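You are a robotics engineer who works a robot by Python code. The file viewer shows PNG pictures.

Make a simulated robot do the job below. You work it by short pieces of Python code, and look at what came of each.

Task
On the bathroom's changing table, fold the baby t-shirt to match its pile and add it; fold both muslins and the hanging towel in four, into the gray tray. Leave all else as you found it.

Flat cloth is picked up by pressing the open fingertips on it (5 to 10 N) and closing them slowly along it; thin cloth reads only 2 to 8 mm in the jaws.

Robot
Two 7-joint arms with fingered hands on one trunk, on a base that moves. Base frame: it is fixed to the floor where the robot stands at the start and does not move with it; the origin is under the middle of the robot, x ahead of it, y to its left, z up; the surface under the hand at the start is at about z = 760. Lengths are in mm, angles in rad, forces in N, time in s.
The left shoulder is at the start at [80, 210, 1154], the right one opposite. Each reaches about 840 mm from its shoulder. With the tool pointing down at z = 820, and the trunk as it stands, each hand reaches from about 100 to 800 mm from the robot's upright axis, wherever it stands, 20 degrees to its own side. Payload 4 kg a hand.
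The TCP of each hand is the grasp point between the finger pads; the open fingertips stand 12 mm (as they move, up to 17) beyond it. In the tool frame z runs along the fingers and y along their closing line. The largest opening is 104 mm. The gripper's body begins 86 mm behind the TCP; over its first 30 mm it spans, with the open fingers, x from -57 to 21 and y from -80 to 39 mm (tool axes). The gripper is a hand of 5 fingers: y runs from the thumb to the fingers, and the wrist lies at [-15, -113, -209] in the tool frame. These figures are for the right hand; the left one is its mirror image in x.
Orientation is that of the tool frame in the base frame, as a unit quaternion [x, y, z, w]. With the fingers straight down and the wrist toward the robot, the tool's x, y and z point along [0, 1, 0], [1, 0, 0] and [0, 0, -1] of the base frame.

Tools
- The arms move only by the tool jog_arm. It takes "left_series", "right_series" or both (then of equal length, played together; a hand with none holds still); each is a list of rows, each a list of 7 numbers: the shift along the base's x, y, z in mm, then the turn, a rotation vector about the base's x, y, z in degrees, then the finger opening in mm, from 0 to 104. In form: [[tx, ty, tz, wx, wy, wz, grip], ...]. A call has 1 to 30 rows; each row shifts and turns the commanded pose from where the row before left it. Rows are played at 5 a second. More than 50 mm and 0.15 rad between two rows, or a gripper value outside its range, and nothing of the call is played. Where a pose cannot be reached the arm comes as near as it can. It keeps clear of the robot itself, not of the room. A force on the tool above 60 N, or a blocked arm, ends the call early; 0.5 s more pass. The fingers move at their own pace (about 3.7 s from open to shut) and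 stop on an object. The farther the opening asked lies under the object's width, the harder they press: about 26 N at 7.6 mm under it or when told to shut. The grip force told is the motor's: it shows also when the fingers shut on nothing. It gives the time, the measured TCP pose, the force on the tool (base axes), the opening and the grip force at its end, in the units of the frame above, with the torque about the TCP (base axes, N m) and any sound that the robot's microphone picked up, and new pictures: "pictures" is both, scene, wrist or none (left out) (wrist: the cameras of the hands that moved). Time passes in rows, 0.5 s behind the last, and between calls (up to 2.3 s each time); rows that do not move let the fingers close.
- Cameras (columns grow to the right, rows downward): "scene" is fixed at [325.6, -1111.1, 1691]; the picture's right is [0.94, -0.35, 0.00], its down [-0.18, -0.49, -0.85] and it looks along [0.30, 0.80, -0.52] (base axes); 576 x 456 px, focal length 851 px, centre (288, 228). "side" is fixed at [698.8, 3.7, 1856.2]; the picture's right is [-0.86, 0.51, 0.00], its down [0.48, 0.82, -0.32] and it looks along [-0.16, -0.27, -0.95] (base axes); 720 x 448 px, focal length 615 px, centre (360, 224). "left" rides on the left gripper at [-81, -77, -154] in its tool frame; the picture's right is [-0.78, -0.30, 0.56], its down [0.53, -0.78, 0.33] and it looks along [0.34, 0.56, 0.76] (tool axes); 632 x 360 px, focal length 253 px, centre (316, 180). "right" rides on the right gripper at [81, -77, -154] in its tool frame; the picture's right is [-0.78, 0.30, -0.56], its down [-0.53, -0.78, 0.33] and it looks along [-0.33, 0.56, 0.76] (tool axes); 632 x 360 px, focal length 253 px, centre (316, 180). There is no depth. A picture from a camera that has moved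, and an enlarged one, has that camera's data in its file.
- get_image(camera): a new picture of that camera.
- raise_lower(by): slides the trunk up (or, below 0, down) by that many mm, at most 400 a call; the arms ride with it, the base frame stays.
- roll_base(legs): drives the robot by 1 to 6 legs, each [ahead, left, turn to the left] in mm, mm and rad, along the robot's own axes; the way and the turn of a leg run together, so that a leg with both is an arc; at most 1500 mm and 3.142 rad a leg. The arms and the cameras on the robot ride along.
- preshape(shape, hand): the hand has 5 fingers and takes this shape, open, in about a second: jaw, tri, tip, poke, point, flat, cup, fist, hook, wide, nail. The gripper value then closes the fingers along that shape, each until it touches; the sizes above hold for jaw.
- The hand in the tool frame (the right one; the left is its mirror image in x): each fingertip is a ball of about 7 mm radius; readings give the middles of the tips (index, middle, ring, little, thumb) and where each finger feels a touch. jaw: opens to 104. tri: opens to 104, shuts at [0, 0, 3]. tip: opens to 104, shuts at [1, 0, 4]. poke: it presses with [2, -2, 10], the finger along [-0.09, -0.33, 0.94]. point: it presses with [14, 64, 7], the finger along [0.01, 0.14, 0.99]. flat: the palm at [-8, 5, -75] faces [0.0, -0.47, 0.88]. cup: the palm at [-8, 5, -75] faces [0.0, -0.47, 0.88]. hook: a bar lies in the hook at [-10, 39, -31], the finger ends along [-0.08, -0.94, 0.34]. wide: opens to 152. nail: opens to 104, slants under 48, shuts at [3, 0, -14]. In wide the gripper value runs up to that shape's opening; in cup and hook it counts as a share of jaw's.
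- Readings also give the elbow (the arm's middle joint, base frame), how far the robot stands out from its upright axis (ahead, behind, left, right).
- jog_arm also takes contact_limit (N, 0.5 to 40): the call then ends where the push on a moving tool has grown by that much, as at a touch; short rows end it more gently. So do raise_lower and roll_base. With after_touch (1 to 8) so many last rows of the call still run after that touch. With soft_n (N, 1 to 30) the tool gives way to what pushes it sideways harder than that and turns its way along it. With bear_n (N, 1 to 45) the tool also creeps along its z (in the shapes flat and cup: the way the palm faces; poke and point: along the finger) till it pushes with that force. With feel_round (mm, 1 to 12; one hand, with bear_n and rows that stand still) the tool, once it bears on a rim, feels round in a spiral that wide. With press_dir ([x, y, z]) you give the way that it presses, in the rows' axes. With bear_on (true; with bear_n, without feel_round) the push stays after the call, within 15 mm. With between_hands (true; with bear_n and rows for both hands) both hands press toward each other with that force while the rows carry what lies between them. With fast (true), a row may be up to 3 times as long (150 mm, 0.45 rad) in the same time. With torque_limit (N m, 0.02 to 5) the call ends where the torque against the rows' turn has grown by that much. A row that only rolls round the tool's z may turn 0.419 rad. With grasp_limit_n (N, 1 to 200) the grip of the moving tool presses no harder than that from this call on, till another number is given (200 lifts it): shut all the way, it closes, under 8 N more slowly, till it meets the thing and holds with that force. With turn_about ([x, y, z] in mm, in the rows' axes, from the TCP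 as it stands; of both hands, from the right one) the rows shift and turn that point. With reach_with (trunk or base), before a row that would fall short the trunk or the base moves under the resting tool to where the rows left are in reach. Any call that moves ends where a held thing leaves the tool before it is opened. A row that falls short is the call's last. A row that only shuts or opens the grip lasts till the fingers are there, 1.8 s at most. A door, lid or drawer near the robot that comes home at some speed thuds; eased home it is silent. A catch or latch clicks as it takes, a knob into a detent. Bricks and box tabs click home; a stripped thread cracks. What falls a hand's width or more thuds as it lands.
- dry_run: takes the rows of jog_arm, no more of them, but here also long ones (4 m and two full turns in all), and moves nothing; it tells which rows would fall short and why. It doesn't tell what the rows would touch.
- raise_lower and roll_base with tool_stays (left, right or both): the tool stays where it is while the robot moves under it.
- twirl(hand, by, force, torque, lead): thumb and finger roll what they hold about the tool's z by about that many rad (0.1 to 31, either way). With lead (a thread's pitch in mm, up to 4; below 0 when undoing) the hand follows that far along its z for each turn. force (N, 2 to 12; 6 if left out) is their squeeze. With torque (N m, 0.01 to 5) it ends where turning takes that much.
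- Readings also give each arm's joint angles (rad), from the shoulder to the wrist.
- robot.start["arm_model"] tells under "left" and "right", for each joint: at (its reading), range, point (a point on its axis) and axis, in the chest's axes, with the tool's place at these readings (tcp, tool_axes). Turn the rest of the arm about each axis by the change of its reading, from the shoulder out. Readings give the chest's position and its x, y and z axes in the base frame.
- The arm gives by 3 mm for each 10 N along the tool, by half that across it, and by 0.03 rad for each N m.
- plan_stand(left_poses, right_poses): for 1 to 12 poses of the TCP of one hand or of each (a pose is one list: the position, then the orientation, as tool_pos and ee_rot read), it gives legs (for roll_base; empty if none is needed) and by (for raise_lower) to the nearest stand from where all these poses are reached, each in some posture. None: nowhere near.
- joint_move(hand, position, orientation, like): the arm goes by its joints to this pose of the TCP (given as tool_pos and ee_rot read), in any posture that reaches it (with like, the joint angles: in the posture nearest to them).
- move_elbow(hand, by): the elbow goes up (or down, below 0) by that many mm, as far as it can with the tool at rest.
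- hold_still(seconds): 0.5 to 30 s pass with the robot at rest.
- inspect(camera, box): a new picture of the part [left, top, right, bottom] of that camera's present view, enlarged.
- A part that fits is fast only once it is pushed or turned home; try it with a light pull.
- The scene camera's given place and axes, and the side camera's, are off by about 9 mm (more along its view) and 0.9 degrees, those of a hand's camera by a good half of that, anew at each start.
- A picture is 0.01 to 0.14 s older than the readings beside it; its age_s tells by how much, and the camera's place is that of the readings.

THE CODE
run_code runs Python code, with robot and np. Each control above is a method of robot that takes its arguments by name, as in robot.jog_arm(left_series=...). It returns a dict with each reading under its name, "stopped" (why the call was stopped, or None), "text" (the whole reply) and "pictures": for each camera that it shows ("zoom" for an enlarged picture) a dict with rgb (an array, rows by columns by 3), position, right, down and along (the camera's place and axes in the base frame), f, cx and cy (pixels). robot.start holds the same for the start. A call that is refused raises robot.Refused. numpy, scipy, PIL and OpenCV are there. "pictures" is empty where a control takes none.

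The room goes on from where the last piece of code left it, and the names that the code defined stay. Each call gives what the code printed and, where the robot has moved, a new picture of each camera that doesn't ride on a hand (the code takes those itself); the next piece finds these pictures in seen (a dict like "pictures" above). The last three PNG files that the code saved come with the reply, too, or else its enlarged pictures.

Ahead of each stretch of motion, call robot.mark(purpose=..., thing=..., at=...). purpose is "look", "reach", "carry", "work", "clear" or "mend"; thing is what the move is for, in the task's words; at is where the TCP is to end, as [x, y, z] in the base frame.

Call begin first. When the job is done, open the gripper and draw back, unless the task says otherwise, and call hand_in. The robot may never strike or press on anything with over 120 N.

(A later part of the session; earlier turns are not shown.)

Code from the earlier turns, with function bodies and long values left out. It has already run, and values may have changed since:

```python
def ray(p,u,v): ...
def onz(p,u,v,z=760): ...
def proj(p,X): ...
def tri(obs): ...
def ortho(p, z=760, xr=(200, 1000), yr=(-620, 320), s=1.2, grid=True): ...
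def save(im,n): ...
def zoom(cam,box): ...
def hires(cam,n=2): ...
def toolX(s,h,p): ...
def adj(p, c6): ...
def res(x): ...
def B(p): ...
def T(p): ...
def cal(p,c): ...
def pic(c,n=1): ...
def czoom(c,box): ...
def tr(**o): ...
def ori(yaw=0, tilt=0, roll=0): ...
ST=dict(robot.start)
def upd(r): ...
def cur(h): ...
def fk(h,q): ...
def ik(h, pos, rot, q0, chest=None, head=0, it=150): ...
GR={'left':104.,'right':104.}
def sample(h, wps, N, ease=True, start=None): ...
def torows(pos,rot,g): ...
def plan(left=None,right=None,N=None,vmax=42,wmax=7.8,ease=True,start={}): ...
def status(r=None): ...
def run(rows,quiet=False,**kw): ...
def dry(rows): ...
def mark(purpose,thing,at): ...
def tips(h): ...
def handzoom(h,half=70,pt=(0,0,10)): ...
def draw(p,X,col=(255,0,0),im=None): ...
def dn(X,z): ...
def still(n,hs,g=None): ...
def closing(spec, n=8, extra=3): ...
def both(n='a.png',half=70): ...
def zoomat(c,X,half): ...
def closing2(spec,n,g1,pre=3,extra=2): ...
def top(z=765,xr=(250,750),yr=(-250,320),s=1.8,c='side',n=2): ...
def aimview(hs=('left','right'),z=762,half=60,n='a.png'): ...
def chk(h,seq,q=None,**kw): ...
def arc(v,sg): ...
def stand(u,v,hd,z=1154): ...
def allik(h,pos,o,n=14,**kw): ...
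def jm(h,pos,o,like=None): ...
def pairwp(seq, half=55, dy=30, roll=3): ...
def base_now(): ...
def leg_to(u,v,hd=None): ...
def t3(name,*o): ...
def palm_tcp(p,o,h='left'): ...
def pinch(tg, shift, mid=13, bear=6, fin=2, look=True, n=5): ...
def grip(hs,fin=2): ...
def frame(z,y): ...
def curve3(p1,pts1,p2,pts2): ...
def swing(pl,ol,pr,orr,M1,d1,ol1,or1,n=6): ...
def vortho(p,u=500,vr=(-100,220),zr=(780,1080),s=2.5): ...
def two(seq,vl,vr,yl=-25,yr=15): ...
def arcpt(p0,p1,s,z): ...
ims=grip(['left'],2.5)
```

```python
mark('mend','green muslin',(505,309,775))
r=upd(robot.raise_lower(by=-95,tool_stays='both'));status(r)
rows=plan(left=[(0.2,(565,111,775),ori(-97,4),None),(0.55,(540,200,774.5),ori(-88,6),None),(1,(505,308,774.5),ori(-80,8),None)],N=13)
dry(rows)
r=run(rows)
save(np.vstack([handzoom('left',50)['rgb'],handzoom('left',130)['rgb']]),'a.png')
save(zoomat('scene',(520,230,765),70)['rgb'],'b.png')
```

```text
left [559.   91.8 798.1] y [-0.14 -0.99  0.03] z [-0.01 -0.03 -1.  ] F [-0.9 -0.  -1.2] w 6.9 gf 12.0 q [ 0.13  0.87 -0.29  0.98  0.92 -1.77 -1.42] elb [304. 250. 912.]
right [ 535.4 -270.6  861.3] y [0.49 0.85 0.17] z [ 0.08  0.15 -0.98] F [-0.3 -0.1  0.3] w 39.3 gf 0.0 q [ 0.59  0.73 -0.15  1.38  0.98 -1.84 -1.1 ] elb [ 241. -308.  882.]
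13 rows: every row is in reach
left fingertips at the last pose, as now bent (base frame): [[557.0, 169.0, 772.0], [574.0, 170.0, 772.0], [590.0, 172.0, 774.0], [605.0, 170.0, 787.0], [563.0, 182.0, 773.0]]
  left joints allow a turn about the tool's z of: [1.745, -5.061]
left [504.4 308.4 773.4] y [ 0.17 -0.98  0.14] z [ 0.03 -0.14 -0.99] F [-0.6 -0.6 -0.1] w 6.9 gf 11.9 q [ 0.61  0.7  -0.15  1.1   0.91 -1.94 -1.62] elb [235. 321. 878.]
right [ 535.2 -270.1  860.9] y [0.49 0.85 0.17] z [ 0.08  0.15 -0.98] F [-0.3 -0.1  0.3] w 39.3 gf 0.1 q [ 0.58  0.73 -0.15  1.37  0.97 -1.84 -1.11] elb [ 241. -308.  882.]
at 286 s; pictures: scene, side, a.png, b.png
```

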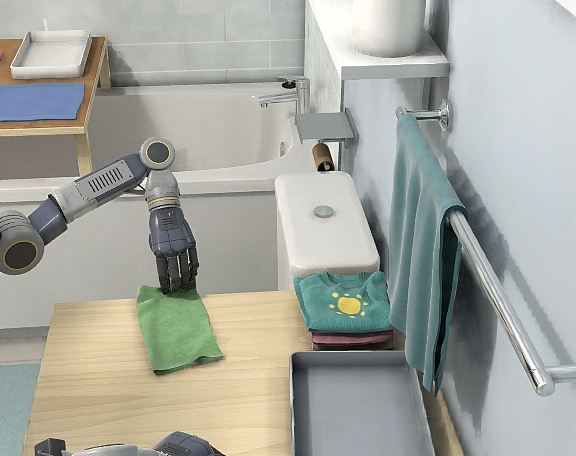

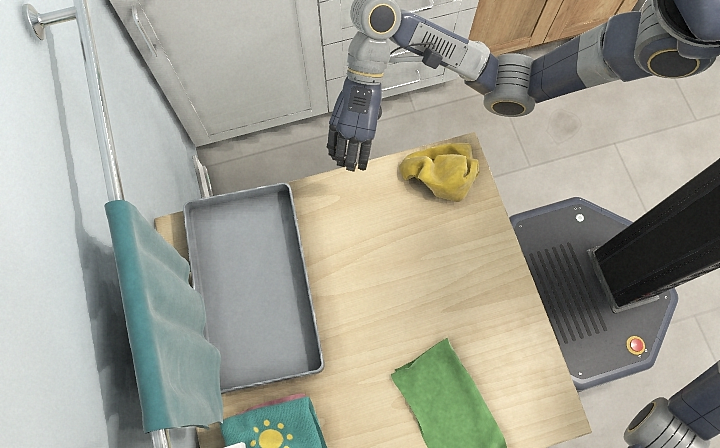

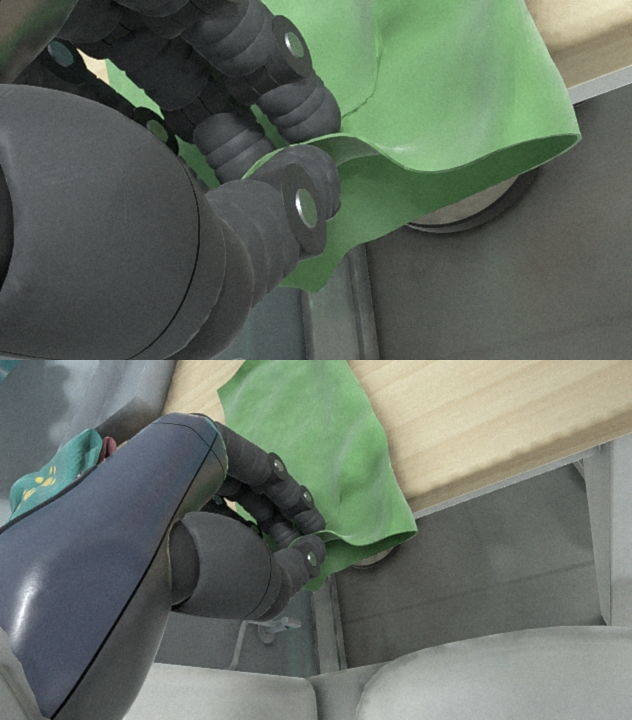

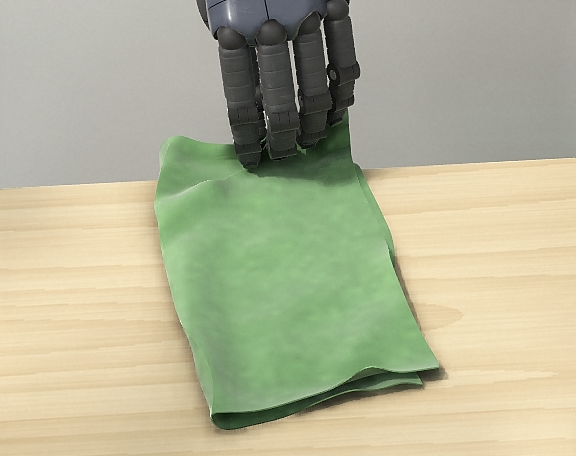

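```python
pL=handzoom('left',50);pW=handzoom('left',130);pS=zoomat('scene',(520,230,765),70)
for nm,p,u,v in [('edge1',pL,590,95),('edge2',pW,620,85),('edgeS',pS,100,180),('edgeS2',pS,420,163)]:
    print(nm,onz(p,u,v,760).round(1))
for nm,u,v in [('low1',405,228),('low2',345,250),('low3',320,292),('fold',580,137),('top',405,168)]:
    print(nm,[onz(pL,u,v,z).round(0).tolist() for z in (770,760,750,740)])
t3('fold',(pL,580,137),(pS,170,136))
print(tips('left').round(0))
save(ortho(pic('scene',2),763,(400,680),(40,340),2.5),'a.png')
```

```text
edge1 [444.9 308.5 760. ]
edge2 [364.7 309.1 760. ]
edgeS [414.1 291.1 760. ]
edgeS2 [593.8 290.2 760. ]
low1 [[482.0, 326.0, 770.0], [487.0, 322.0, 760.0], [492.0, 318.0, 750.0], [497.0, 314.0, 740.0]]
low2 [[496.0, 326.0, 770.0], [502.0, 322.0, 760.0], [508.0, 318.0, 750.0], [514.0, 314.0, 740.0]]
low3 [[502.0, 333.0, 770.0], [509.0, 329.0, 760.0], [515.0, 325.0, 750.0], [522.0, 322.0, 740.0]]
fold [[446.0, 320.0, 770.0], [449.0, 316.0, 760.0], [451.0, 311.0, 750.0], [454.0, 307.0, 740.0]]
top [[480.0, 315.0, 770.0], [485.0, 310.0, 760.0], [490.0, 305.0, 750.0], [495.0, 300.0, 740.0]]
fold [450. 319. 767.] [[np.float64(-14.0), np.float64(7.0)], [np.float64(-5.0), np.float64(2.0)]]
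[[501. 296. 772.]
 [518. 301. 772.]
 [532. 307. 774.]
 [547. 308. 787.]
 [503. 310. 773.]]
at 286 s; pictures: a.png
```

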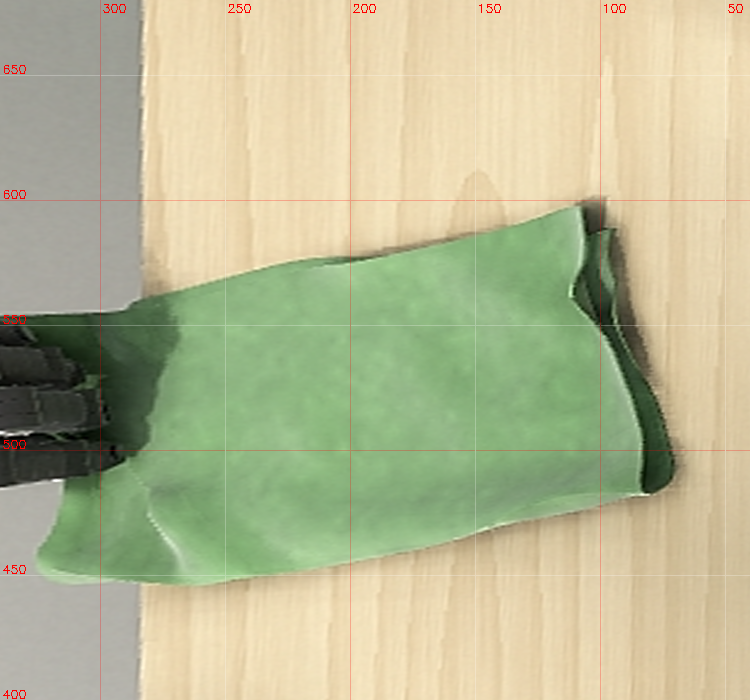

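```python
def ev(v,z): return (505-0.176*(v-308),v,z)
mark('mend','green muslin',ev(292,758))
rows=plan(left=[(0.2,ev(311,776),ori(-80,10),18),(0.45,ev(313,775),ori(-80,18),42),(0.8,ev(311,759),ori(-80,40),42),(1,ev(293,758),ori(-80,40),42)],N=13,ease=False)
dry(rows)
r=run(rows)
print(tips('left').round(0))
save(np.vstack([handzoom('left',60)['rgb'],handzoom('left',130)['rgb']]),'a.png')
save(zoomat('scene',(510,280,765),50)['rgb'],'b.png')
```

```text
13 rows: every row is in reach
left fingertips at the last pose, as now bent (base frame): [[557.0, 154.0, 763.0], [574.0, 155.0, 761.0], [590.0, 158.0, 762.0], [605.0, 162.0, 773.0], [562.0, 166.0, 757.0]]
  left joints allow a turn about the tool's z of: [0.349, -3.142]
left [508.3 293.2 757.6] y [ 0.13 -0.76  0.64] z [ 0.11 -0.63 -0.77] F [-0.5  0.7  0.2] w 43.3 gf 0.1 q [ 0.64  0.77  0.04  0.59  1.19 -1.97 -1.92] elb [247. 332. 891.]
right [ 535.2 -270.1  860.8] y [0.49 0.85 0.17] z [ 0.08  0.15 -0.98] F [-0.3  0.   0.3] w 39.3 gf 0.0 q [ 0.58  0.73 -0.15  1.37  0.97 -1.84 -1.11] elb [ 241. -308.  882.]
[[507. 268. 772.]
 [523. 271. 772.]
 [538. 277. 775.]
 [554. 286. 786.]
 [504. 313. 736.]]
at 289 s; pictures: scene, side, a.png, b.png
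```

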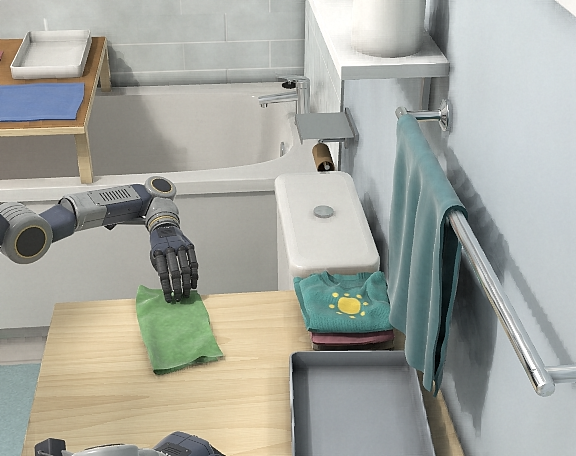

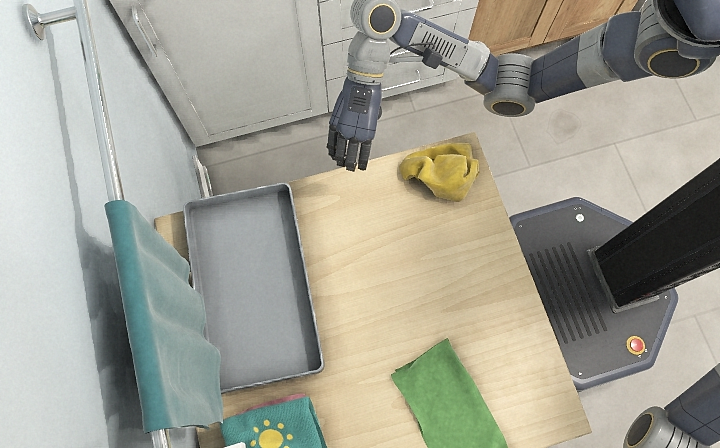

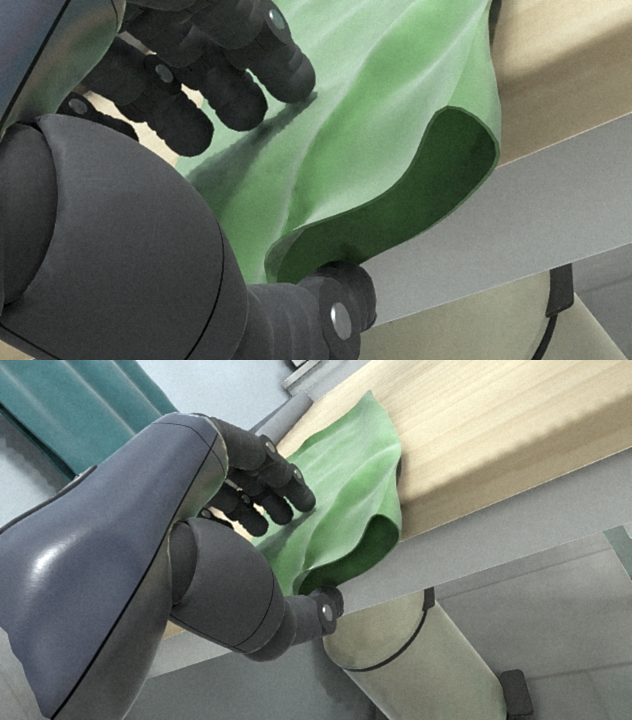

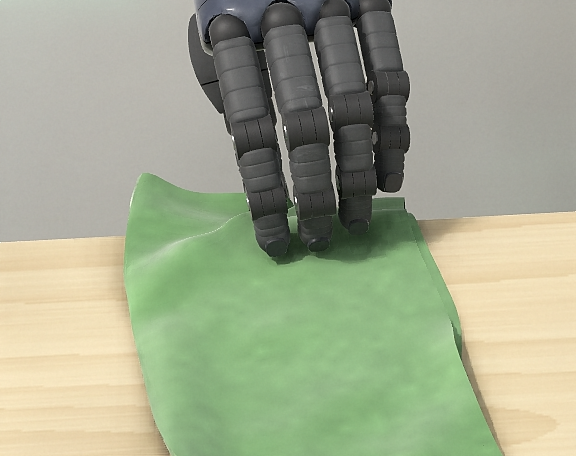

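```python
pL=handzoom('left',60)
for nm,u,v in [('low',365,258),('low0',410,235),('top',290,235),('top2',340,213)]:
    print(nm,[onz(pL,u,v,z).round(0).tolist() for z in (760,750,745,740,735)])
print(pL['position'].round(0))
save(handzoom('left',22,(0,-24,6))['rgb'],'a.png')
```

```text
low [[475.0, 338.0, 760.0], [485.0, 324.0, 750.0], [490.0, 317.0, 745.0], [496.0, 310.0, 740.0], [501.0, 304.0, 735.0]]
low0 [[465.0, 336.0, 760.0], [475.0, 322.0, 750.0], [479.0, 315.0, 745.0], [484.0, 309.0, 740.0], [488.0, 302.0, 735.0]]
top [[498.0, 322.0, 760.0], [512.0, 306.0, 750.0], [518.0, 298.0, 745.0], [525.0, 290.0, 740.0], [532.0, 282.0, 735.0]]
top2 [[485.0, 321.0, 760.0], [496.0, 306.0, 750.0], [502.0, 298.0, 745.0], [508.0, 290.0, 740.0], [514.0, 282.0, 735.0]]
[401. 433. 830.]
at 289 s; pictures: a.png
```

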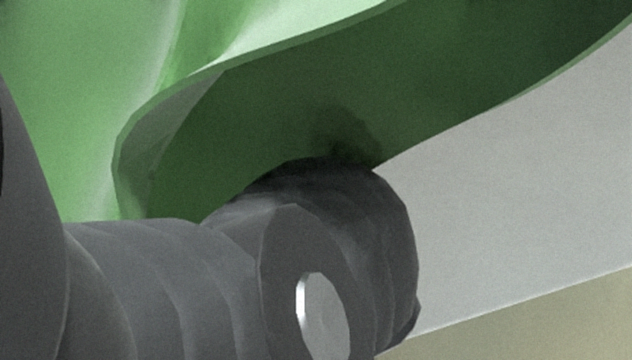

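```python
rows=plan(left=[(0.5,ev(295,753),ori(-80,41),53),(1,ev(281,752.5),ori(-80,41),53)],N=4,ease=False)
r=run(rows,quiet=True)
print(tips('left').round(0),ST['left_force'])
i1=handzoom('left',45,(0,-15,6))['rgb']
rows=plan(left=[(0.45,ev(291,762),ori(-80,40),28),(0.85,ev(303,768),ori(-80,38),6),(1,ev(304,768),ori(-80,38),2.5)],N=10,ease=False)
rows['left']+=[[0,0,0,0,0,0,2.5]]*2
r=run(rows)
print(tips('left').round(0))
save(np.vstack([i1,handzoom('left',60)['rgb']]),'a.png')
save(zoomat('scene',(510,280,765),50)['rgb'],'b.png')
```

```text
[[509. 253. 772.]
 [525. 256. 773.]
 [541. 261. 775.]
 [555. 270. 787.]
 [506. 305. 728.]] [-2.0, 1.6, -0.5]
  left_mean force: [-1.34, -0.2, 0.4]
  right_mean force: [-0.32, 0.09, 0.28]
  left joints allow a turn about the tool's z of: [0.349, -3.142]
left [505.3 303.8 767.9] y [ 0.14 -0.77  0.62] z [ 0.11 -0.61 -0.78] F [-1.1 -0.4  0.4] w 5.6 gf 11.4 q [ 0.65  0.78  0.04  0.63  1.18 -2.   -1.88] elb [245. 335. 891.]
right [ 535.2 -269.9  860.8] y [0.49 0.85 0.17] z [ 0.08  0.15 -0.98] F [-0.3  0.2  0.3] w 39.3 gf 0.1 q [ 0.58  0.73 -0.15  1.37  0.97 -1.84 -1.11] elb [ 241. -308.  882.]
[[502. 296. 770.]
 [518. 299. 770.]
 [532. 305. 770.]
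 [547. 314. 781.]
 [504. 308. 764.]]
at 293 s; pictures: scene, side, a.png, b.png
```

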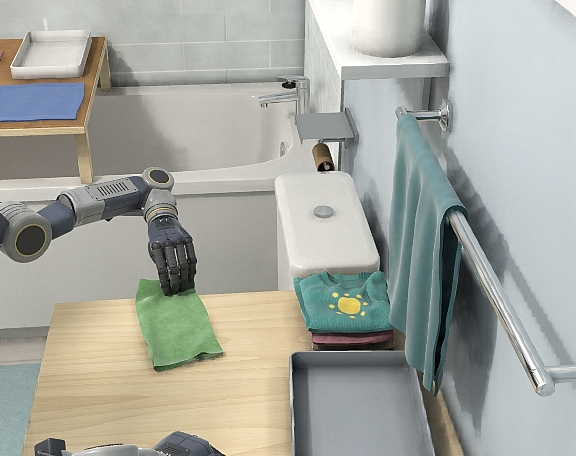

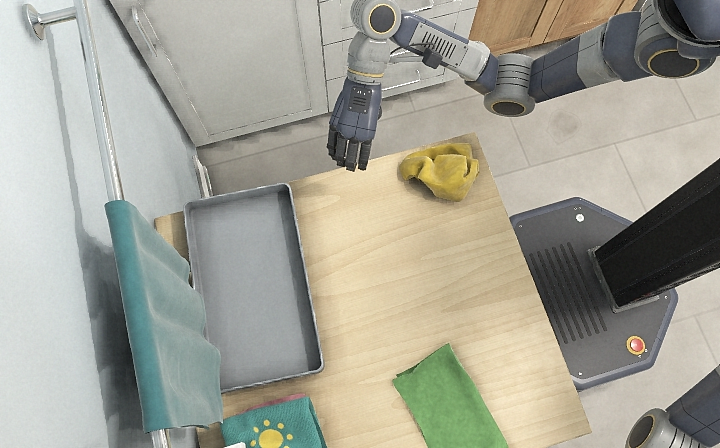

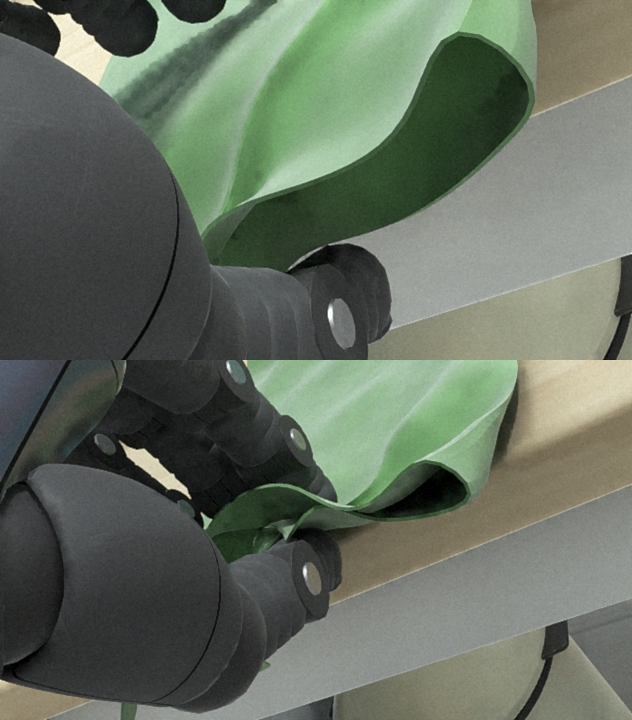

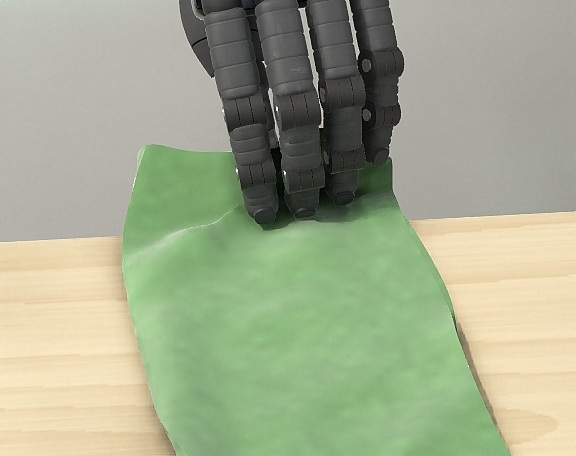

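```python
o1=ortho(pic('scene',2),763,(420,640),(40,340),2.5);o2=ortho(pic('side',2),763,(420,640),(40,340),2.5)
save(np.vstack([o1,o2]),'a.png')
```

```text
at 293 s; pictures: a.png
```

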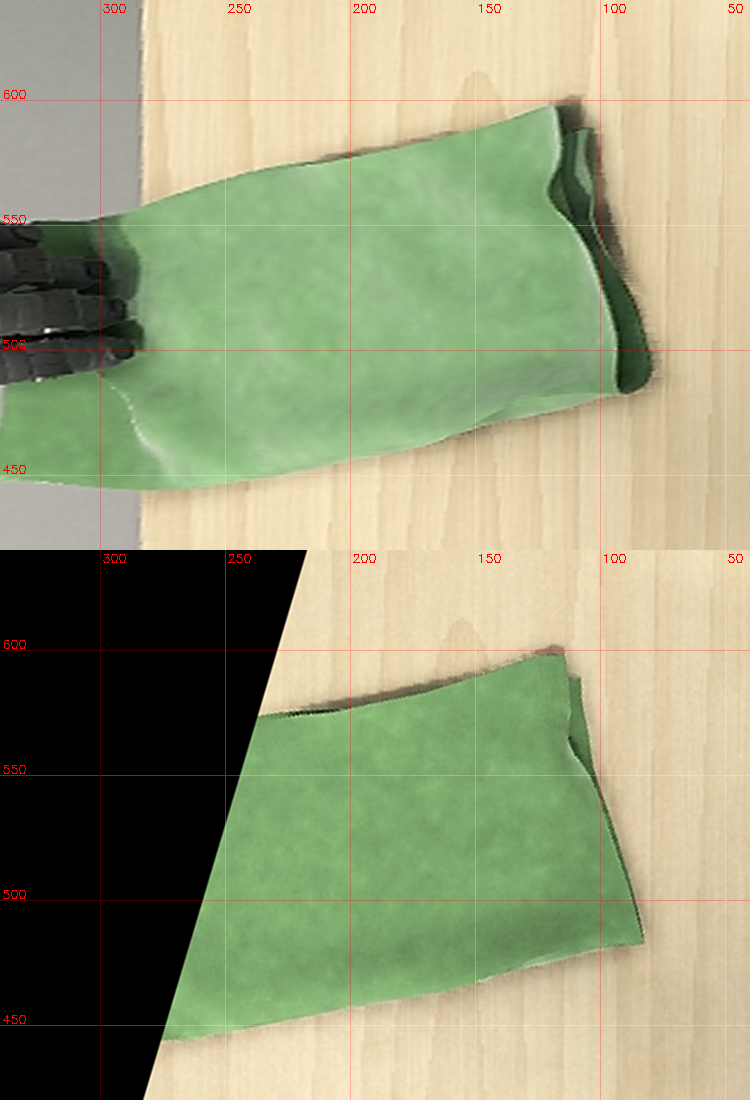

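```python
p0=np.array([504,304.]);p1=np.array([533,135.])
L1=[(0.22,arcpt(p0,p1,0.10,805),ori(-80,28),None),(0.42,arcpt(p0,p1,0.30,842),ori(-79,12),None),(0.62,arcpt(p0,p1,0.58,848),ori(-78,-6),None),(0.82,arcpt(p0,p1,0.84,822),ori(-77,-20),None),(1,arcpt(p0,p1,1,794),ori(-76,-27),None)]
rows=plan(left=L1,N=15)
dry(rows)
mark('work','green muslin',L1[-1][1])
r=run(rows)
save(np.vstack([handzoom('left',60)['rgb'],handzoom('left',130)['rgb']]),'a.png')
save(zoomat('scene',(530,160,775),55)['rgb'],'b.png')
o1=ortho(pic('left',2),765,(420,640),(40,340),2.5);o2=ortho(pic('side',2),765,(420,640),(40,340),2.5)
save(np.vstack([o1,o2]),'c.png')
```

```text
15 rows: every row is in reach
left fingertips at the last pose, as now bent (base frame): [[544.0, -2.0, 788.0], [561.0, 0.0, 788.0], [577.0, 1.0, 792.0], [593.0, -6.0, 802.0], [549.0, 10.0, 796.0]]
  left joints allow a turn about the tool's z of: [1.222, -3.142]
left [533.1 134.4 794.6] y [ 0.21 -0.86 -0.46] z [-0.11  0.45 -0.89] F [ 0.2 -0.4  0.3] w 0.0 gf 0.1 q [ 0.25  0.9  -0.75  1.23  0.72 -1.78 -0.8 ] elb [304. 285. 920.]
right [ 535.3 -270.7  860.5] y [0.49 0.85 0.17] z [ 0.08  0.15 -0.98] F [-0.2 -0.   0.5] w 39.3 gf 0.0 q [ 0.59  0.73 -0.15  1.37  0.98 -1.84 -1.1 ] elb [ 241. -308.  882.]
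at 297 s; pictures: scene, side, a.png, b.png, c.png
```

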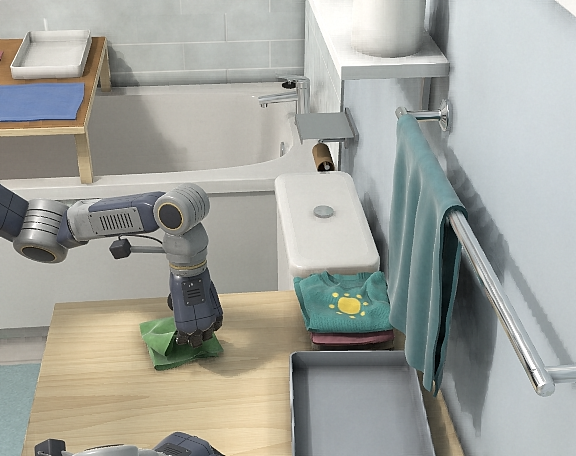

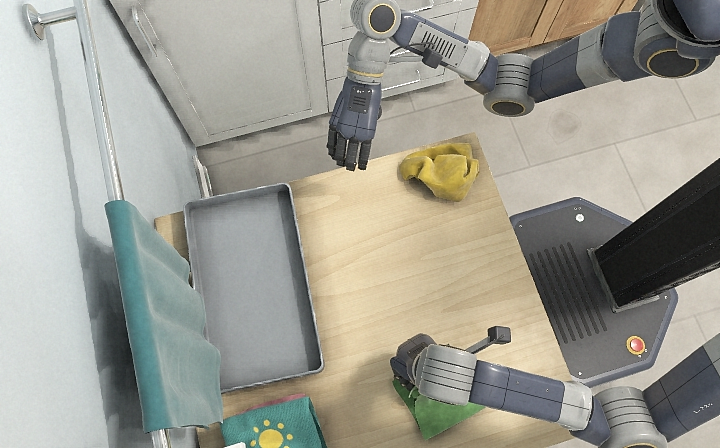

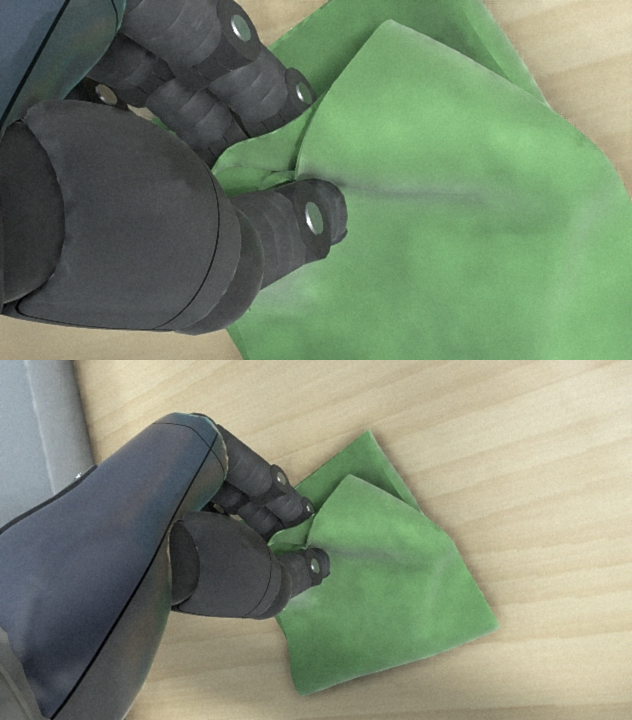

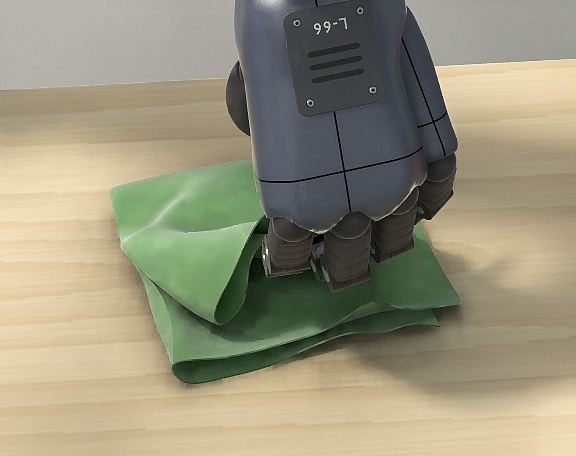

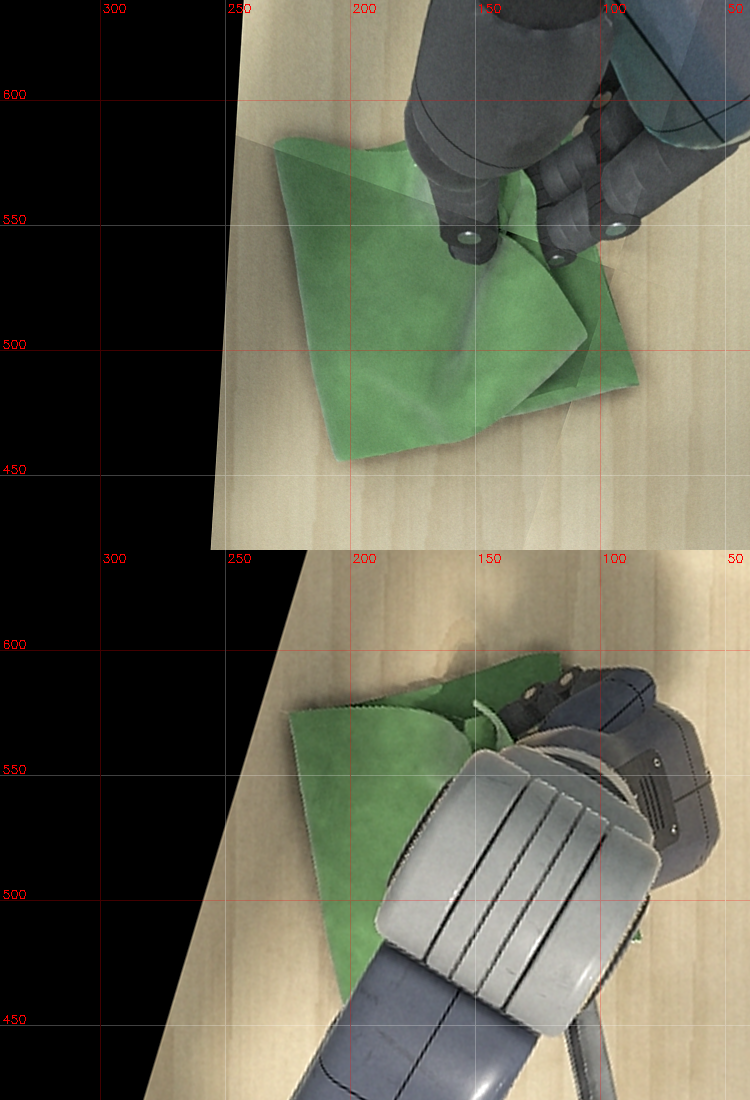

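```python
mark('clear','green muslin',(546,68,810))
rows=plan(left=[(0.25,(534,128,785),ori(-78,-24),2.5),(0.55,(536,118,785),ori(-79,-12),22),(0.85,(543,78,782),ori(-79,-6),24),(1,(546,68,808),None,24)],N=11,ease=False)
r=run(rows)
save(np.vstack([handzoom('left',150)['rgb']]),'a.png')
save(zoomat('scene',(530,160,775),55)['rgb'],'b.png')
o1=ortho(pic('left',2),767,(420,640),(40,340),2.5);o2=ortho(pic('side',2),767,(420,640),(40,340),2.5)
save(np.vstack([o1,o2]),'c.png')
```

```text
left joints allow a turn about the tool's z of: [1.396, -3.491]
left [545.8  68.3 806.7] y [ 0.19 -0.98 -0.1 ] z [-0.02  0.1  -0.99] F [ 0.2 -0.5 -0.5] w 23.8 gf 0.2 q [ 0.22  0.83 -0.61  1.25  0.91 -1.61 -0.89] elb [291. 274. 904.]
right [ 535.3 -270.6  860.6] y [0.49 0.85 0.17] z [ 0.08  0.15 -0.98] F [-0.3  0.1  0.3] w 39.3 gf 0.1 q [ 0.58  0.73 -0.15  1.37  0.98 -1.84 -1.1 ] elb [ 241. -308.  882.]
at 300 s; pictures: scene, side, a.png, b.png, c.png
```

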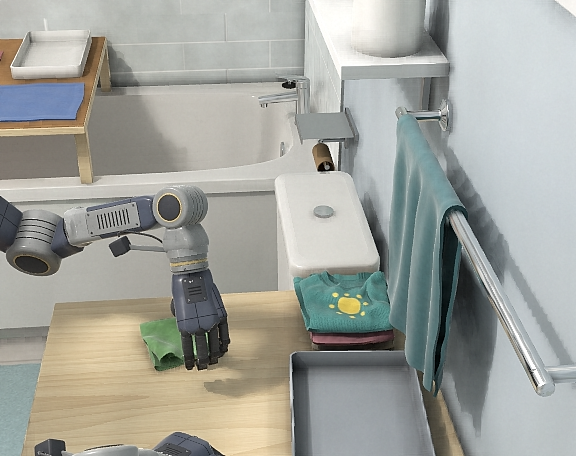

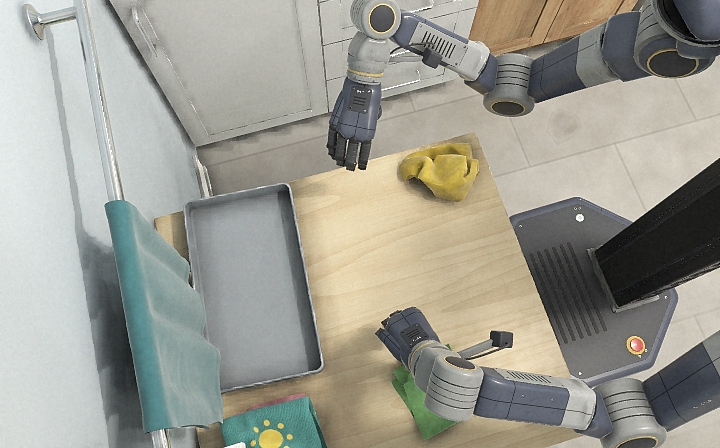

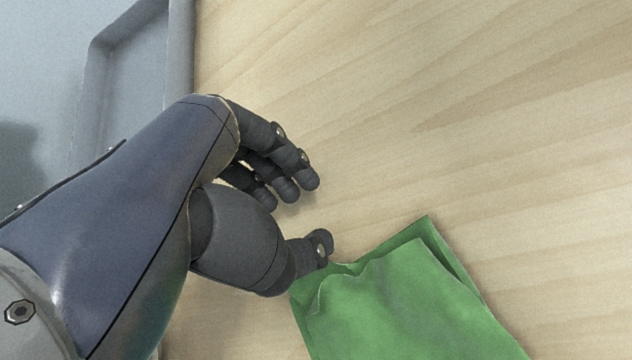

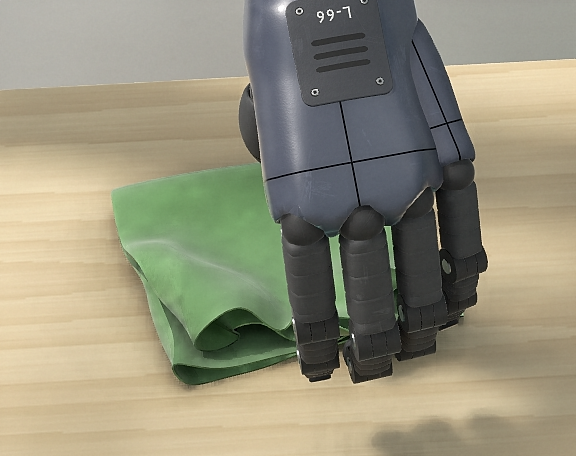

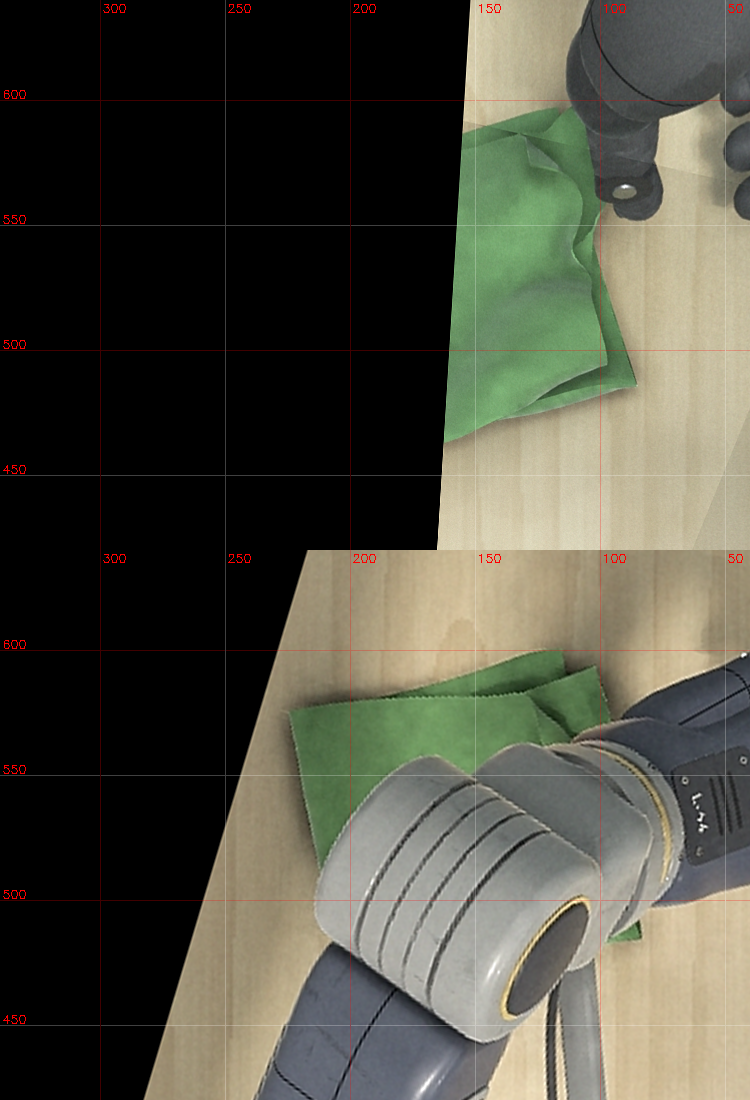

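```python
pL=zoomat('left',(570,125,772),32);pD=zoomat('side',(575,120,772),24)
save(pL['rgb'],'a.png');save(pD['rgb'],'b.png')
```

```text
at 300 s; pictures: a.png, b.png
```

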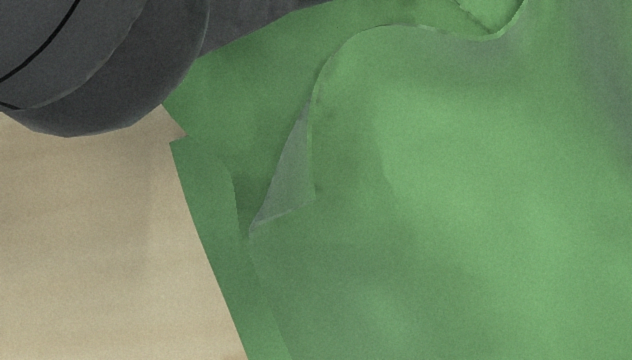

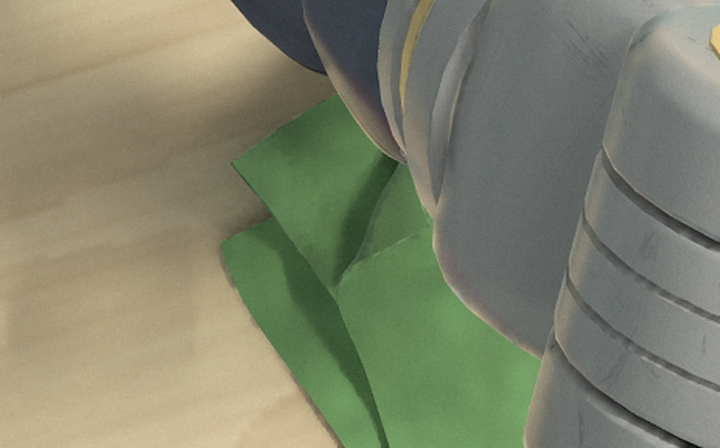

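```python
mark('work','green muslin',(592,108,805))
rows=plan(left=[(0.3,(538,150,803),ori(-55,-6),14),(0.45,(540,158,784),ori(-48,-6),14),(0.85,(582,116,783),ori(-48,-6),14),(1,(588,112,806),None,14)],N=13,ease=False)
dry(rows)
r=run(rows)
save(np.vstack([zoomat('left',(560,140,772),70)['rgb']]),'a.png')
save(zoomat('scene',(530,160,775),55)['rgb'],'b.png')
chk('right',[((520,192,785),ori(100,0)),((530,140,880),ori(80,10)),((620,-120,890),ori(15,15)),((680,-190,870),ori(-5,20)),((812,-200,785),ori(-6,28))],ST['right_joint angles'],**stand(8,8,0,1119))
```

```text
13 rows: every row is in reach
left fingertips at the last pose, as now bent (base frame): [[601.0, -50.0, 801.0], [616.0, -42.0, 801.0], [631.0, -35.0, 805.0], [646.0, -30.0, 817.0], [588.0, -13.0, 806.0]]
  left joints allow a turn about the tool's z of: [1.222, -2.793]
left [588.  111.9 806.6] y [ 0.66 -0.74 -0.1 ] z [-0.06  0.08 -1.  ] F [-1.2  0.3 -0.4] w 12.7 gf 0.1 q [ 0.28  0.79 -0.56  1.3   0.68 -1.48 -0.48] elb [280. 282. 895.]
right [ 535.3 -270.6  860.6] y [0.49 0.85 0.17] z [ 0.08  0.15 -0.98] F [-0.5 -0.   0.4] w 39.3 gf 0.0 q [ 0.58  0.73 -0.15  1.37  0.98 -1.84 -1.1 ] elb [ 241. -308.  881.]
right (520, 192, 785) [-0.33  1.13 -0.79  0.59  1.26 -1.25 -1.11] err 0.0 m 0.55 [ 341. -128.  979.] [554.  83. 994.]
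right (530, 140, 880) [ 0.07  1.1  -1.    1.17  1.32 -1.13 -0.57] err 0.0 m 0.88 [ 346. -236.  975.] [ 519.   -8. 1066.]
right (620, -120, 890) [ 0.66  0.95 -1.12  1.62  0.55 -1.12  0.43] err 0.0 m 0.89 [ 263. -361.  938.] [ 466. -177. 1063.]
right (680, -190, 870) [ 0.56  0.85 -0.96  1.43  0.17 -1.07  0.62] err 0.0 m 0.94 [ 261. -329.  913.] [ 501. -189. 1028.]
right (812, -200, 785) [ 0.19  0.99 -0.76  0.56 -0.1  -0.4   0.8 ] err 0.0 m 0.52 [ 321. -260.  943.] [ 613. -194.  916.]
at 303 s; pictures: scene, side, a.png, b.png
```

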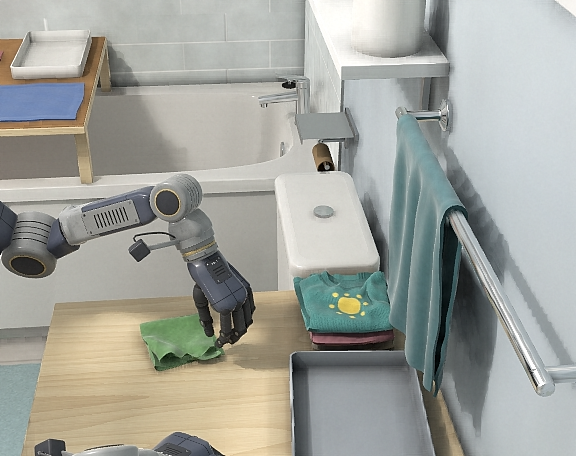

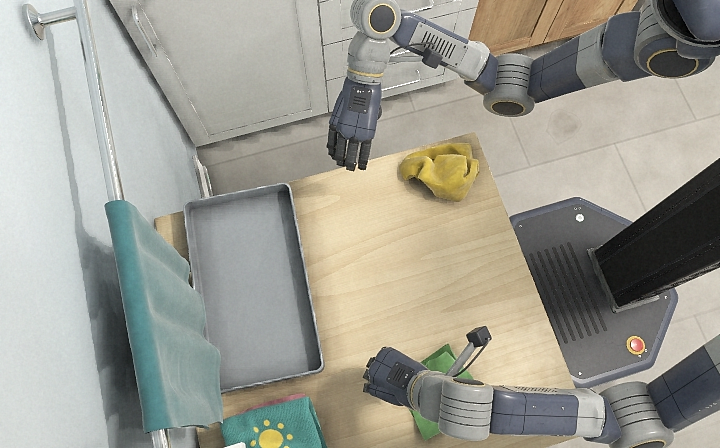

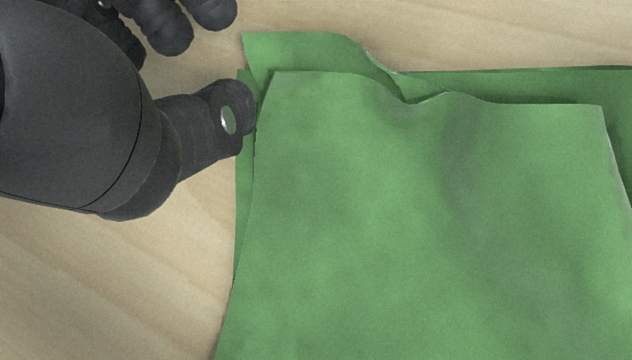

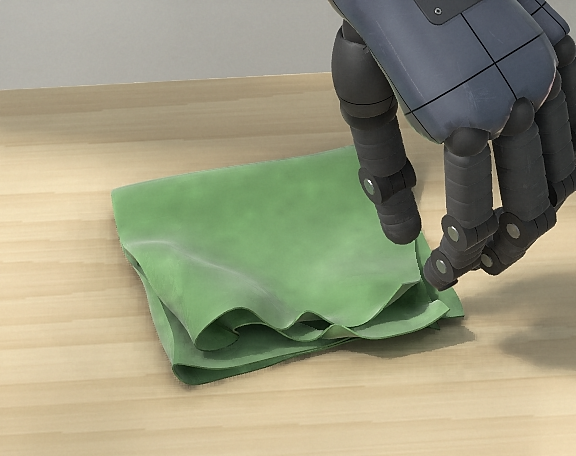

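```python
mark('reach','green muslin',(520,194,773))
rows=plan(left=[(0.25,(560,190,870),ori(-48,0),24),(0.7,(430,360,900),ori(-50,10),40),(1,(410,375,890),ori(-52,15),40)],
          right=[(0.3,(535,-190,865),ori(70,5),40),(0.85,(524,172,825),ori(98,-4),40),(1,(520,194,795),ori(100,-4),40)],N=16)
dry(rows)
r=run(rows)
print(tips('right').round(1))
aimview(('right',),762,90,'a.png')
save(zoomat('left',(516,200,772),45)['rgb'],'b.png')
```

```text
26 rows: every row is in reach
left fingertips at the last pose, as now bent (base frame): [[488.0, 251.0, 890.0], [504.0, 258.0, 890.0], [518.0, 266.0, 894.0], [532.0, 273.0, 906.0], [482.0, 280.0, 883.0]]
right fingertips at the last pose, as now bent (base frame): [[547.0, 93.0, 789.0], [564.0, 91.0, 789.0], [581.0, 92.0, 792.0], [596.0, 94.0, 805.0], [550.0, 38.0, 794.0]]
  left joints allow a turn about the tool's z of: [2.269, -2.094]
  right joints allow a turn about the tool's z of: [2.443, -0.175]
left [410.5 376.8 889.9] y [ 0.6  -0.76  0.26] z [ 0.16 -0.21 -0.96] F [-0.8 -0.5  0.9] w 38.9 gf 0.0 q [ 1.45  0.74 -0.76  1.64  1.51 -1.79 -1.01] elb [ 99. 408. 887.]
right [519.9 195.9 794.5] y [-0.17  0.98 -0.07] z [ 0.01 -0.07 -1.  ] F [-0.6  1.2  0.6] w 39.3 gf 0.1 q [-0.44  1.11 -0.48  0.6   0.93 -1.36 -1.07] elb [ 328. -100.  970.]
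[[508.9 220.6 788.6]
 [526.7 223.3 788.1]
 [542.7 228.2 791.2]
 [556.8 233.4 804.8]
 [524.4 168.  793.6]]
at 309 s; pictures: scene, side, a.png, b.png
```

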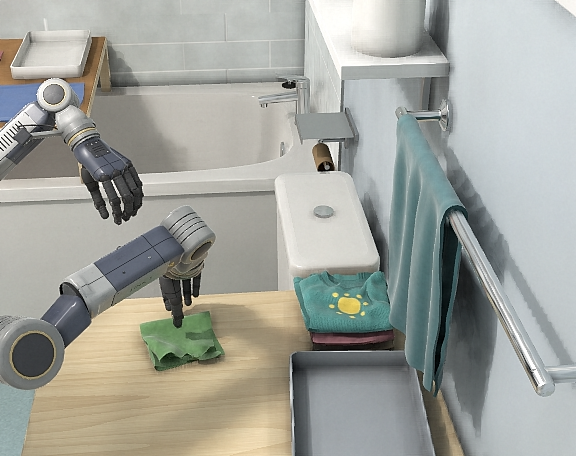

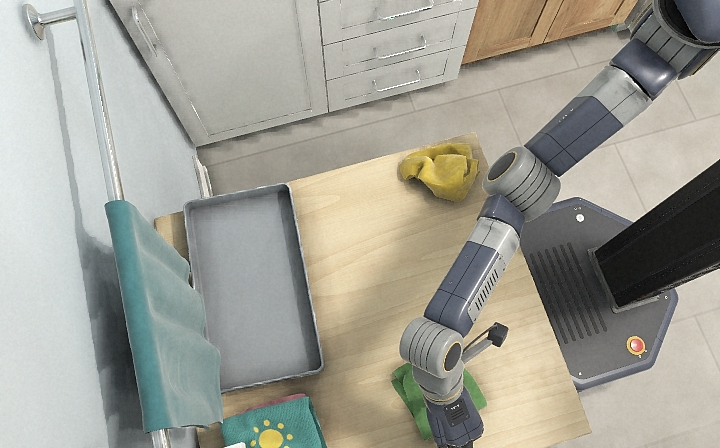

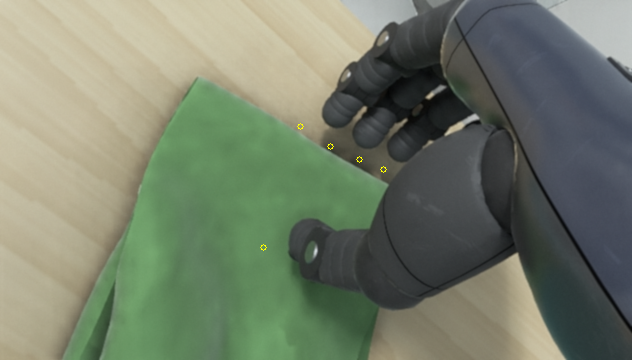

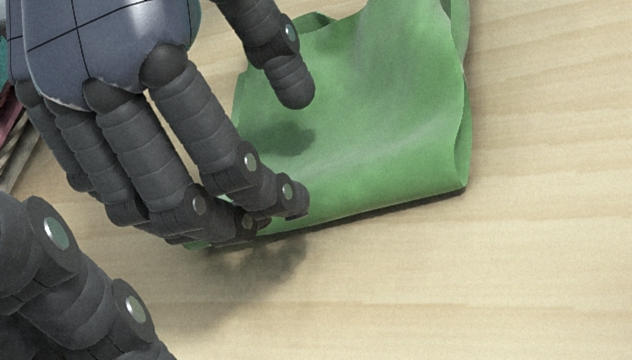

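```python
ims=pinch({'right':((516,198,777),None)},{'right':-7},mid=18,n=6,bear=6)
save(np.vstack(ims+[zoomat('left',(516,200,772),35)['rgb']]),'a.png')
print(ST['right_fingertips'])
```

```text
{'right': (array([517.4, 191.6, 770.9]), 16.2, 2.9)}
[[6.9, 12.2, 2.1], [-11.7, 12.5, 3.2], [-27.5, 11.2, 0.1], [-42.6, 13.1, -11.1], [1.1, -6.8, -0.3]]
at 313 s; pictures: scene, side, a.png
```

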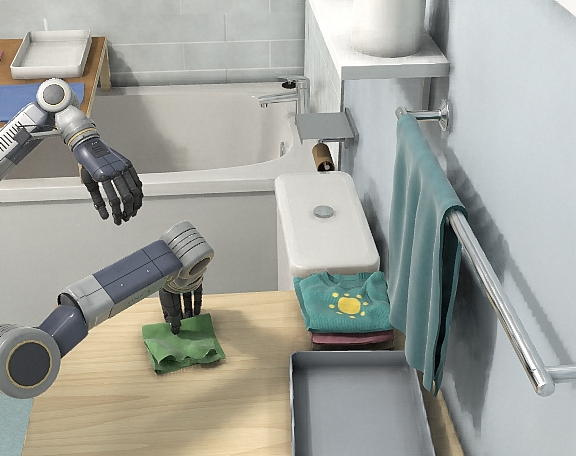

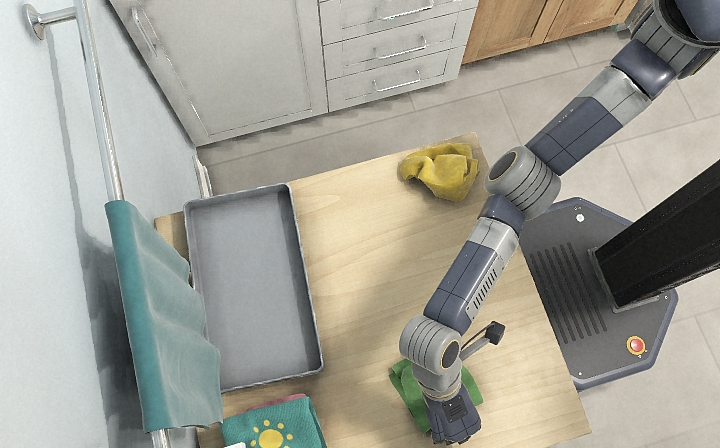

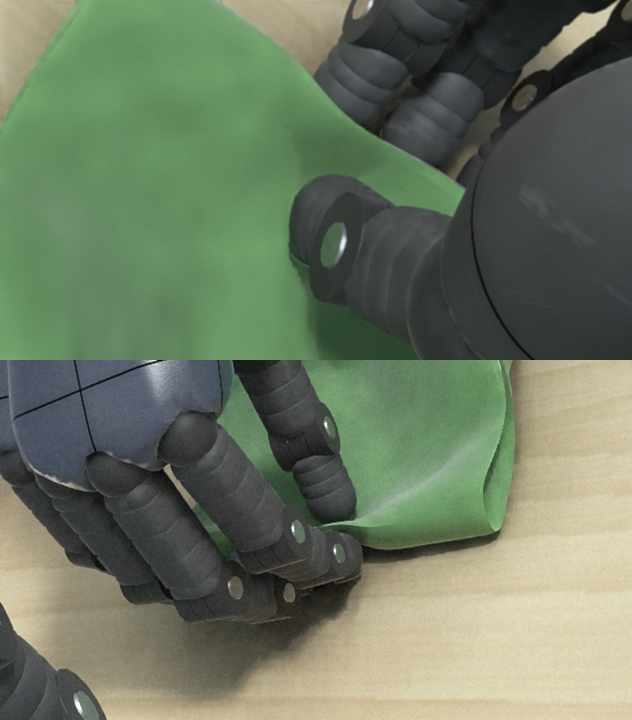

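```python
ims=grip(['right'],2.5)
mark('carry','green muslin',(535,150,850))
r=run(plan(right=[(0.5,(520,186,805),ori(98,0),None),(1,(533,150,850),ori(86,6),None)],N=5))
save(np.vstack(ims+[zoomat('left',(525,140,810),55)['rgb']]),'a.png')
save(zoomat('scene',(530,140,810),60)['rgb'],'b.png')
print(ST['right_fingertips'])
```

```text
left_mean force: [-0.6, -0.36, 1.11]
  right_mean force: [-0.64, 1.59, 7.08]
  right_touch: [[9.3, 10.0, 11.1], -, -, -, -]
  right joints allow a turn about the tool's z of: [2.443, -0.175]
left [410.1 377.  889.1] y [ 0.6  -0.76  0.26] z [ 0.16 -0.21 -0.96] F [-0.5 -0.5  1.1] w 38.9 gf 0.0 q [ 1.45  0.74 -0.76  1.64  1.51 -1.79 -1.02] elb [ 99. 408. 887.]
right [517.3 191.5 771.5] y [-0.17  0.98 -0.07] z [ 0.01 -0.06 -1.  ] F [-0.9  1.4  7. ] w 8.5 gf 12.3 q [-0.44  1.07 -0.48  0.6   0.92 -1.32 -1.1 ] elb [ 323. -104.  959.]
right [[6.1, 9.6, 3.0], [-10.4, 9.6, 2.6], [-27.1, 6.0, 0.4], [-42.9, 8.2, -10.5], [1.2, -5.2, 0.9]]
  right joints allow a turn about the tool's z of: [2.793, -0.873]
left [410.3 377.  889. ] y [ 0.6  -0.76  0.26] z [ 0.16 -0.21 -0.96] F [-0.9 -0.1  0.9] w 38.9 gf 0.1 q [ 1.45  0.74 -0.76  1.64  1.51 -1.79 -1.02] elb [ 98. 408. 887.]
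right [532.5 148.8 846.1] y [0.07 0.99 0.1 ] z [ 0.   0.1 -1. ] F [ 0.2 -1.  -0.1] w 7.0 gf 11.9 q [-0.26  0.94 -0.39  1.03  0.9  -1.41 -0.83] elb [ 314. -152.  927.]
[[6.1, 9.6, 3.0], [-11.2, 9.5, 2.4], [-28.1, 4.7, 0.4], [-42.1, 6.2, -11.1], [1.2, -5.2, 0.9]]
at 316 s; pictures: scene, side, a.png, b.png
```

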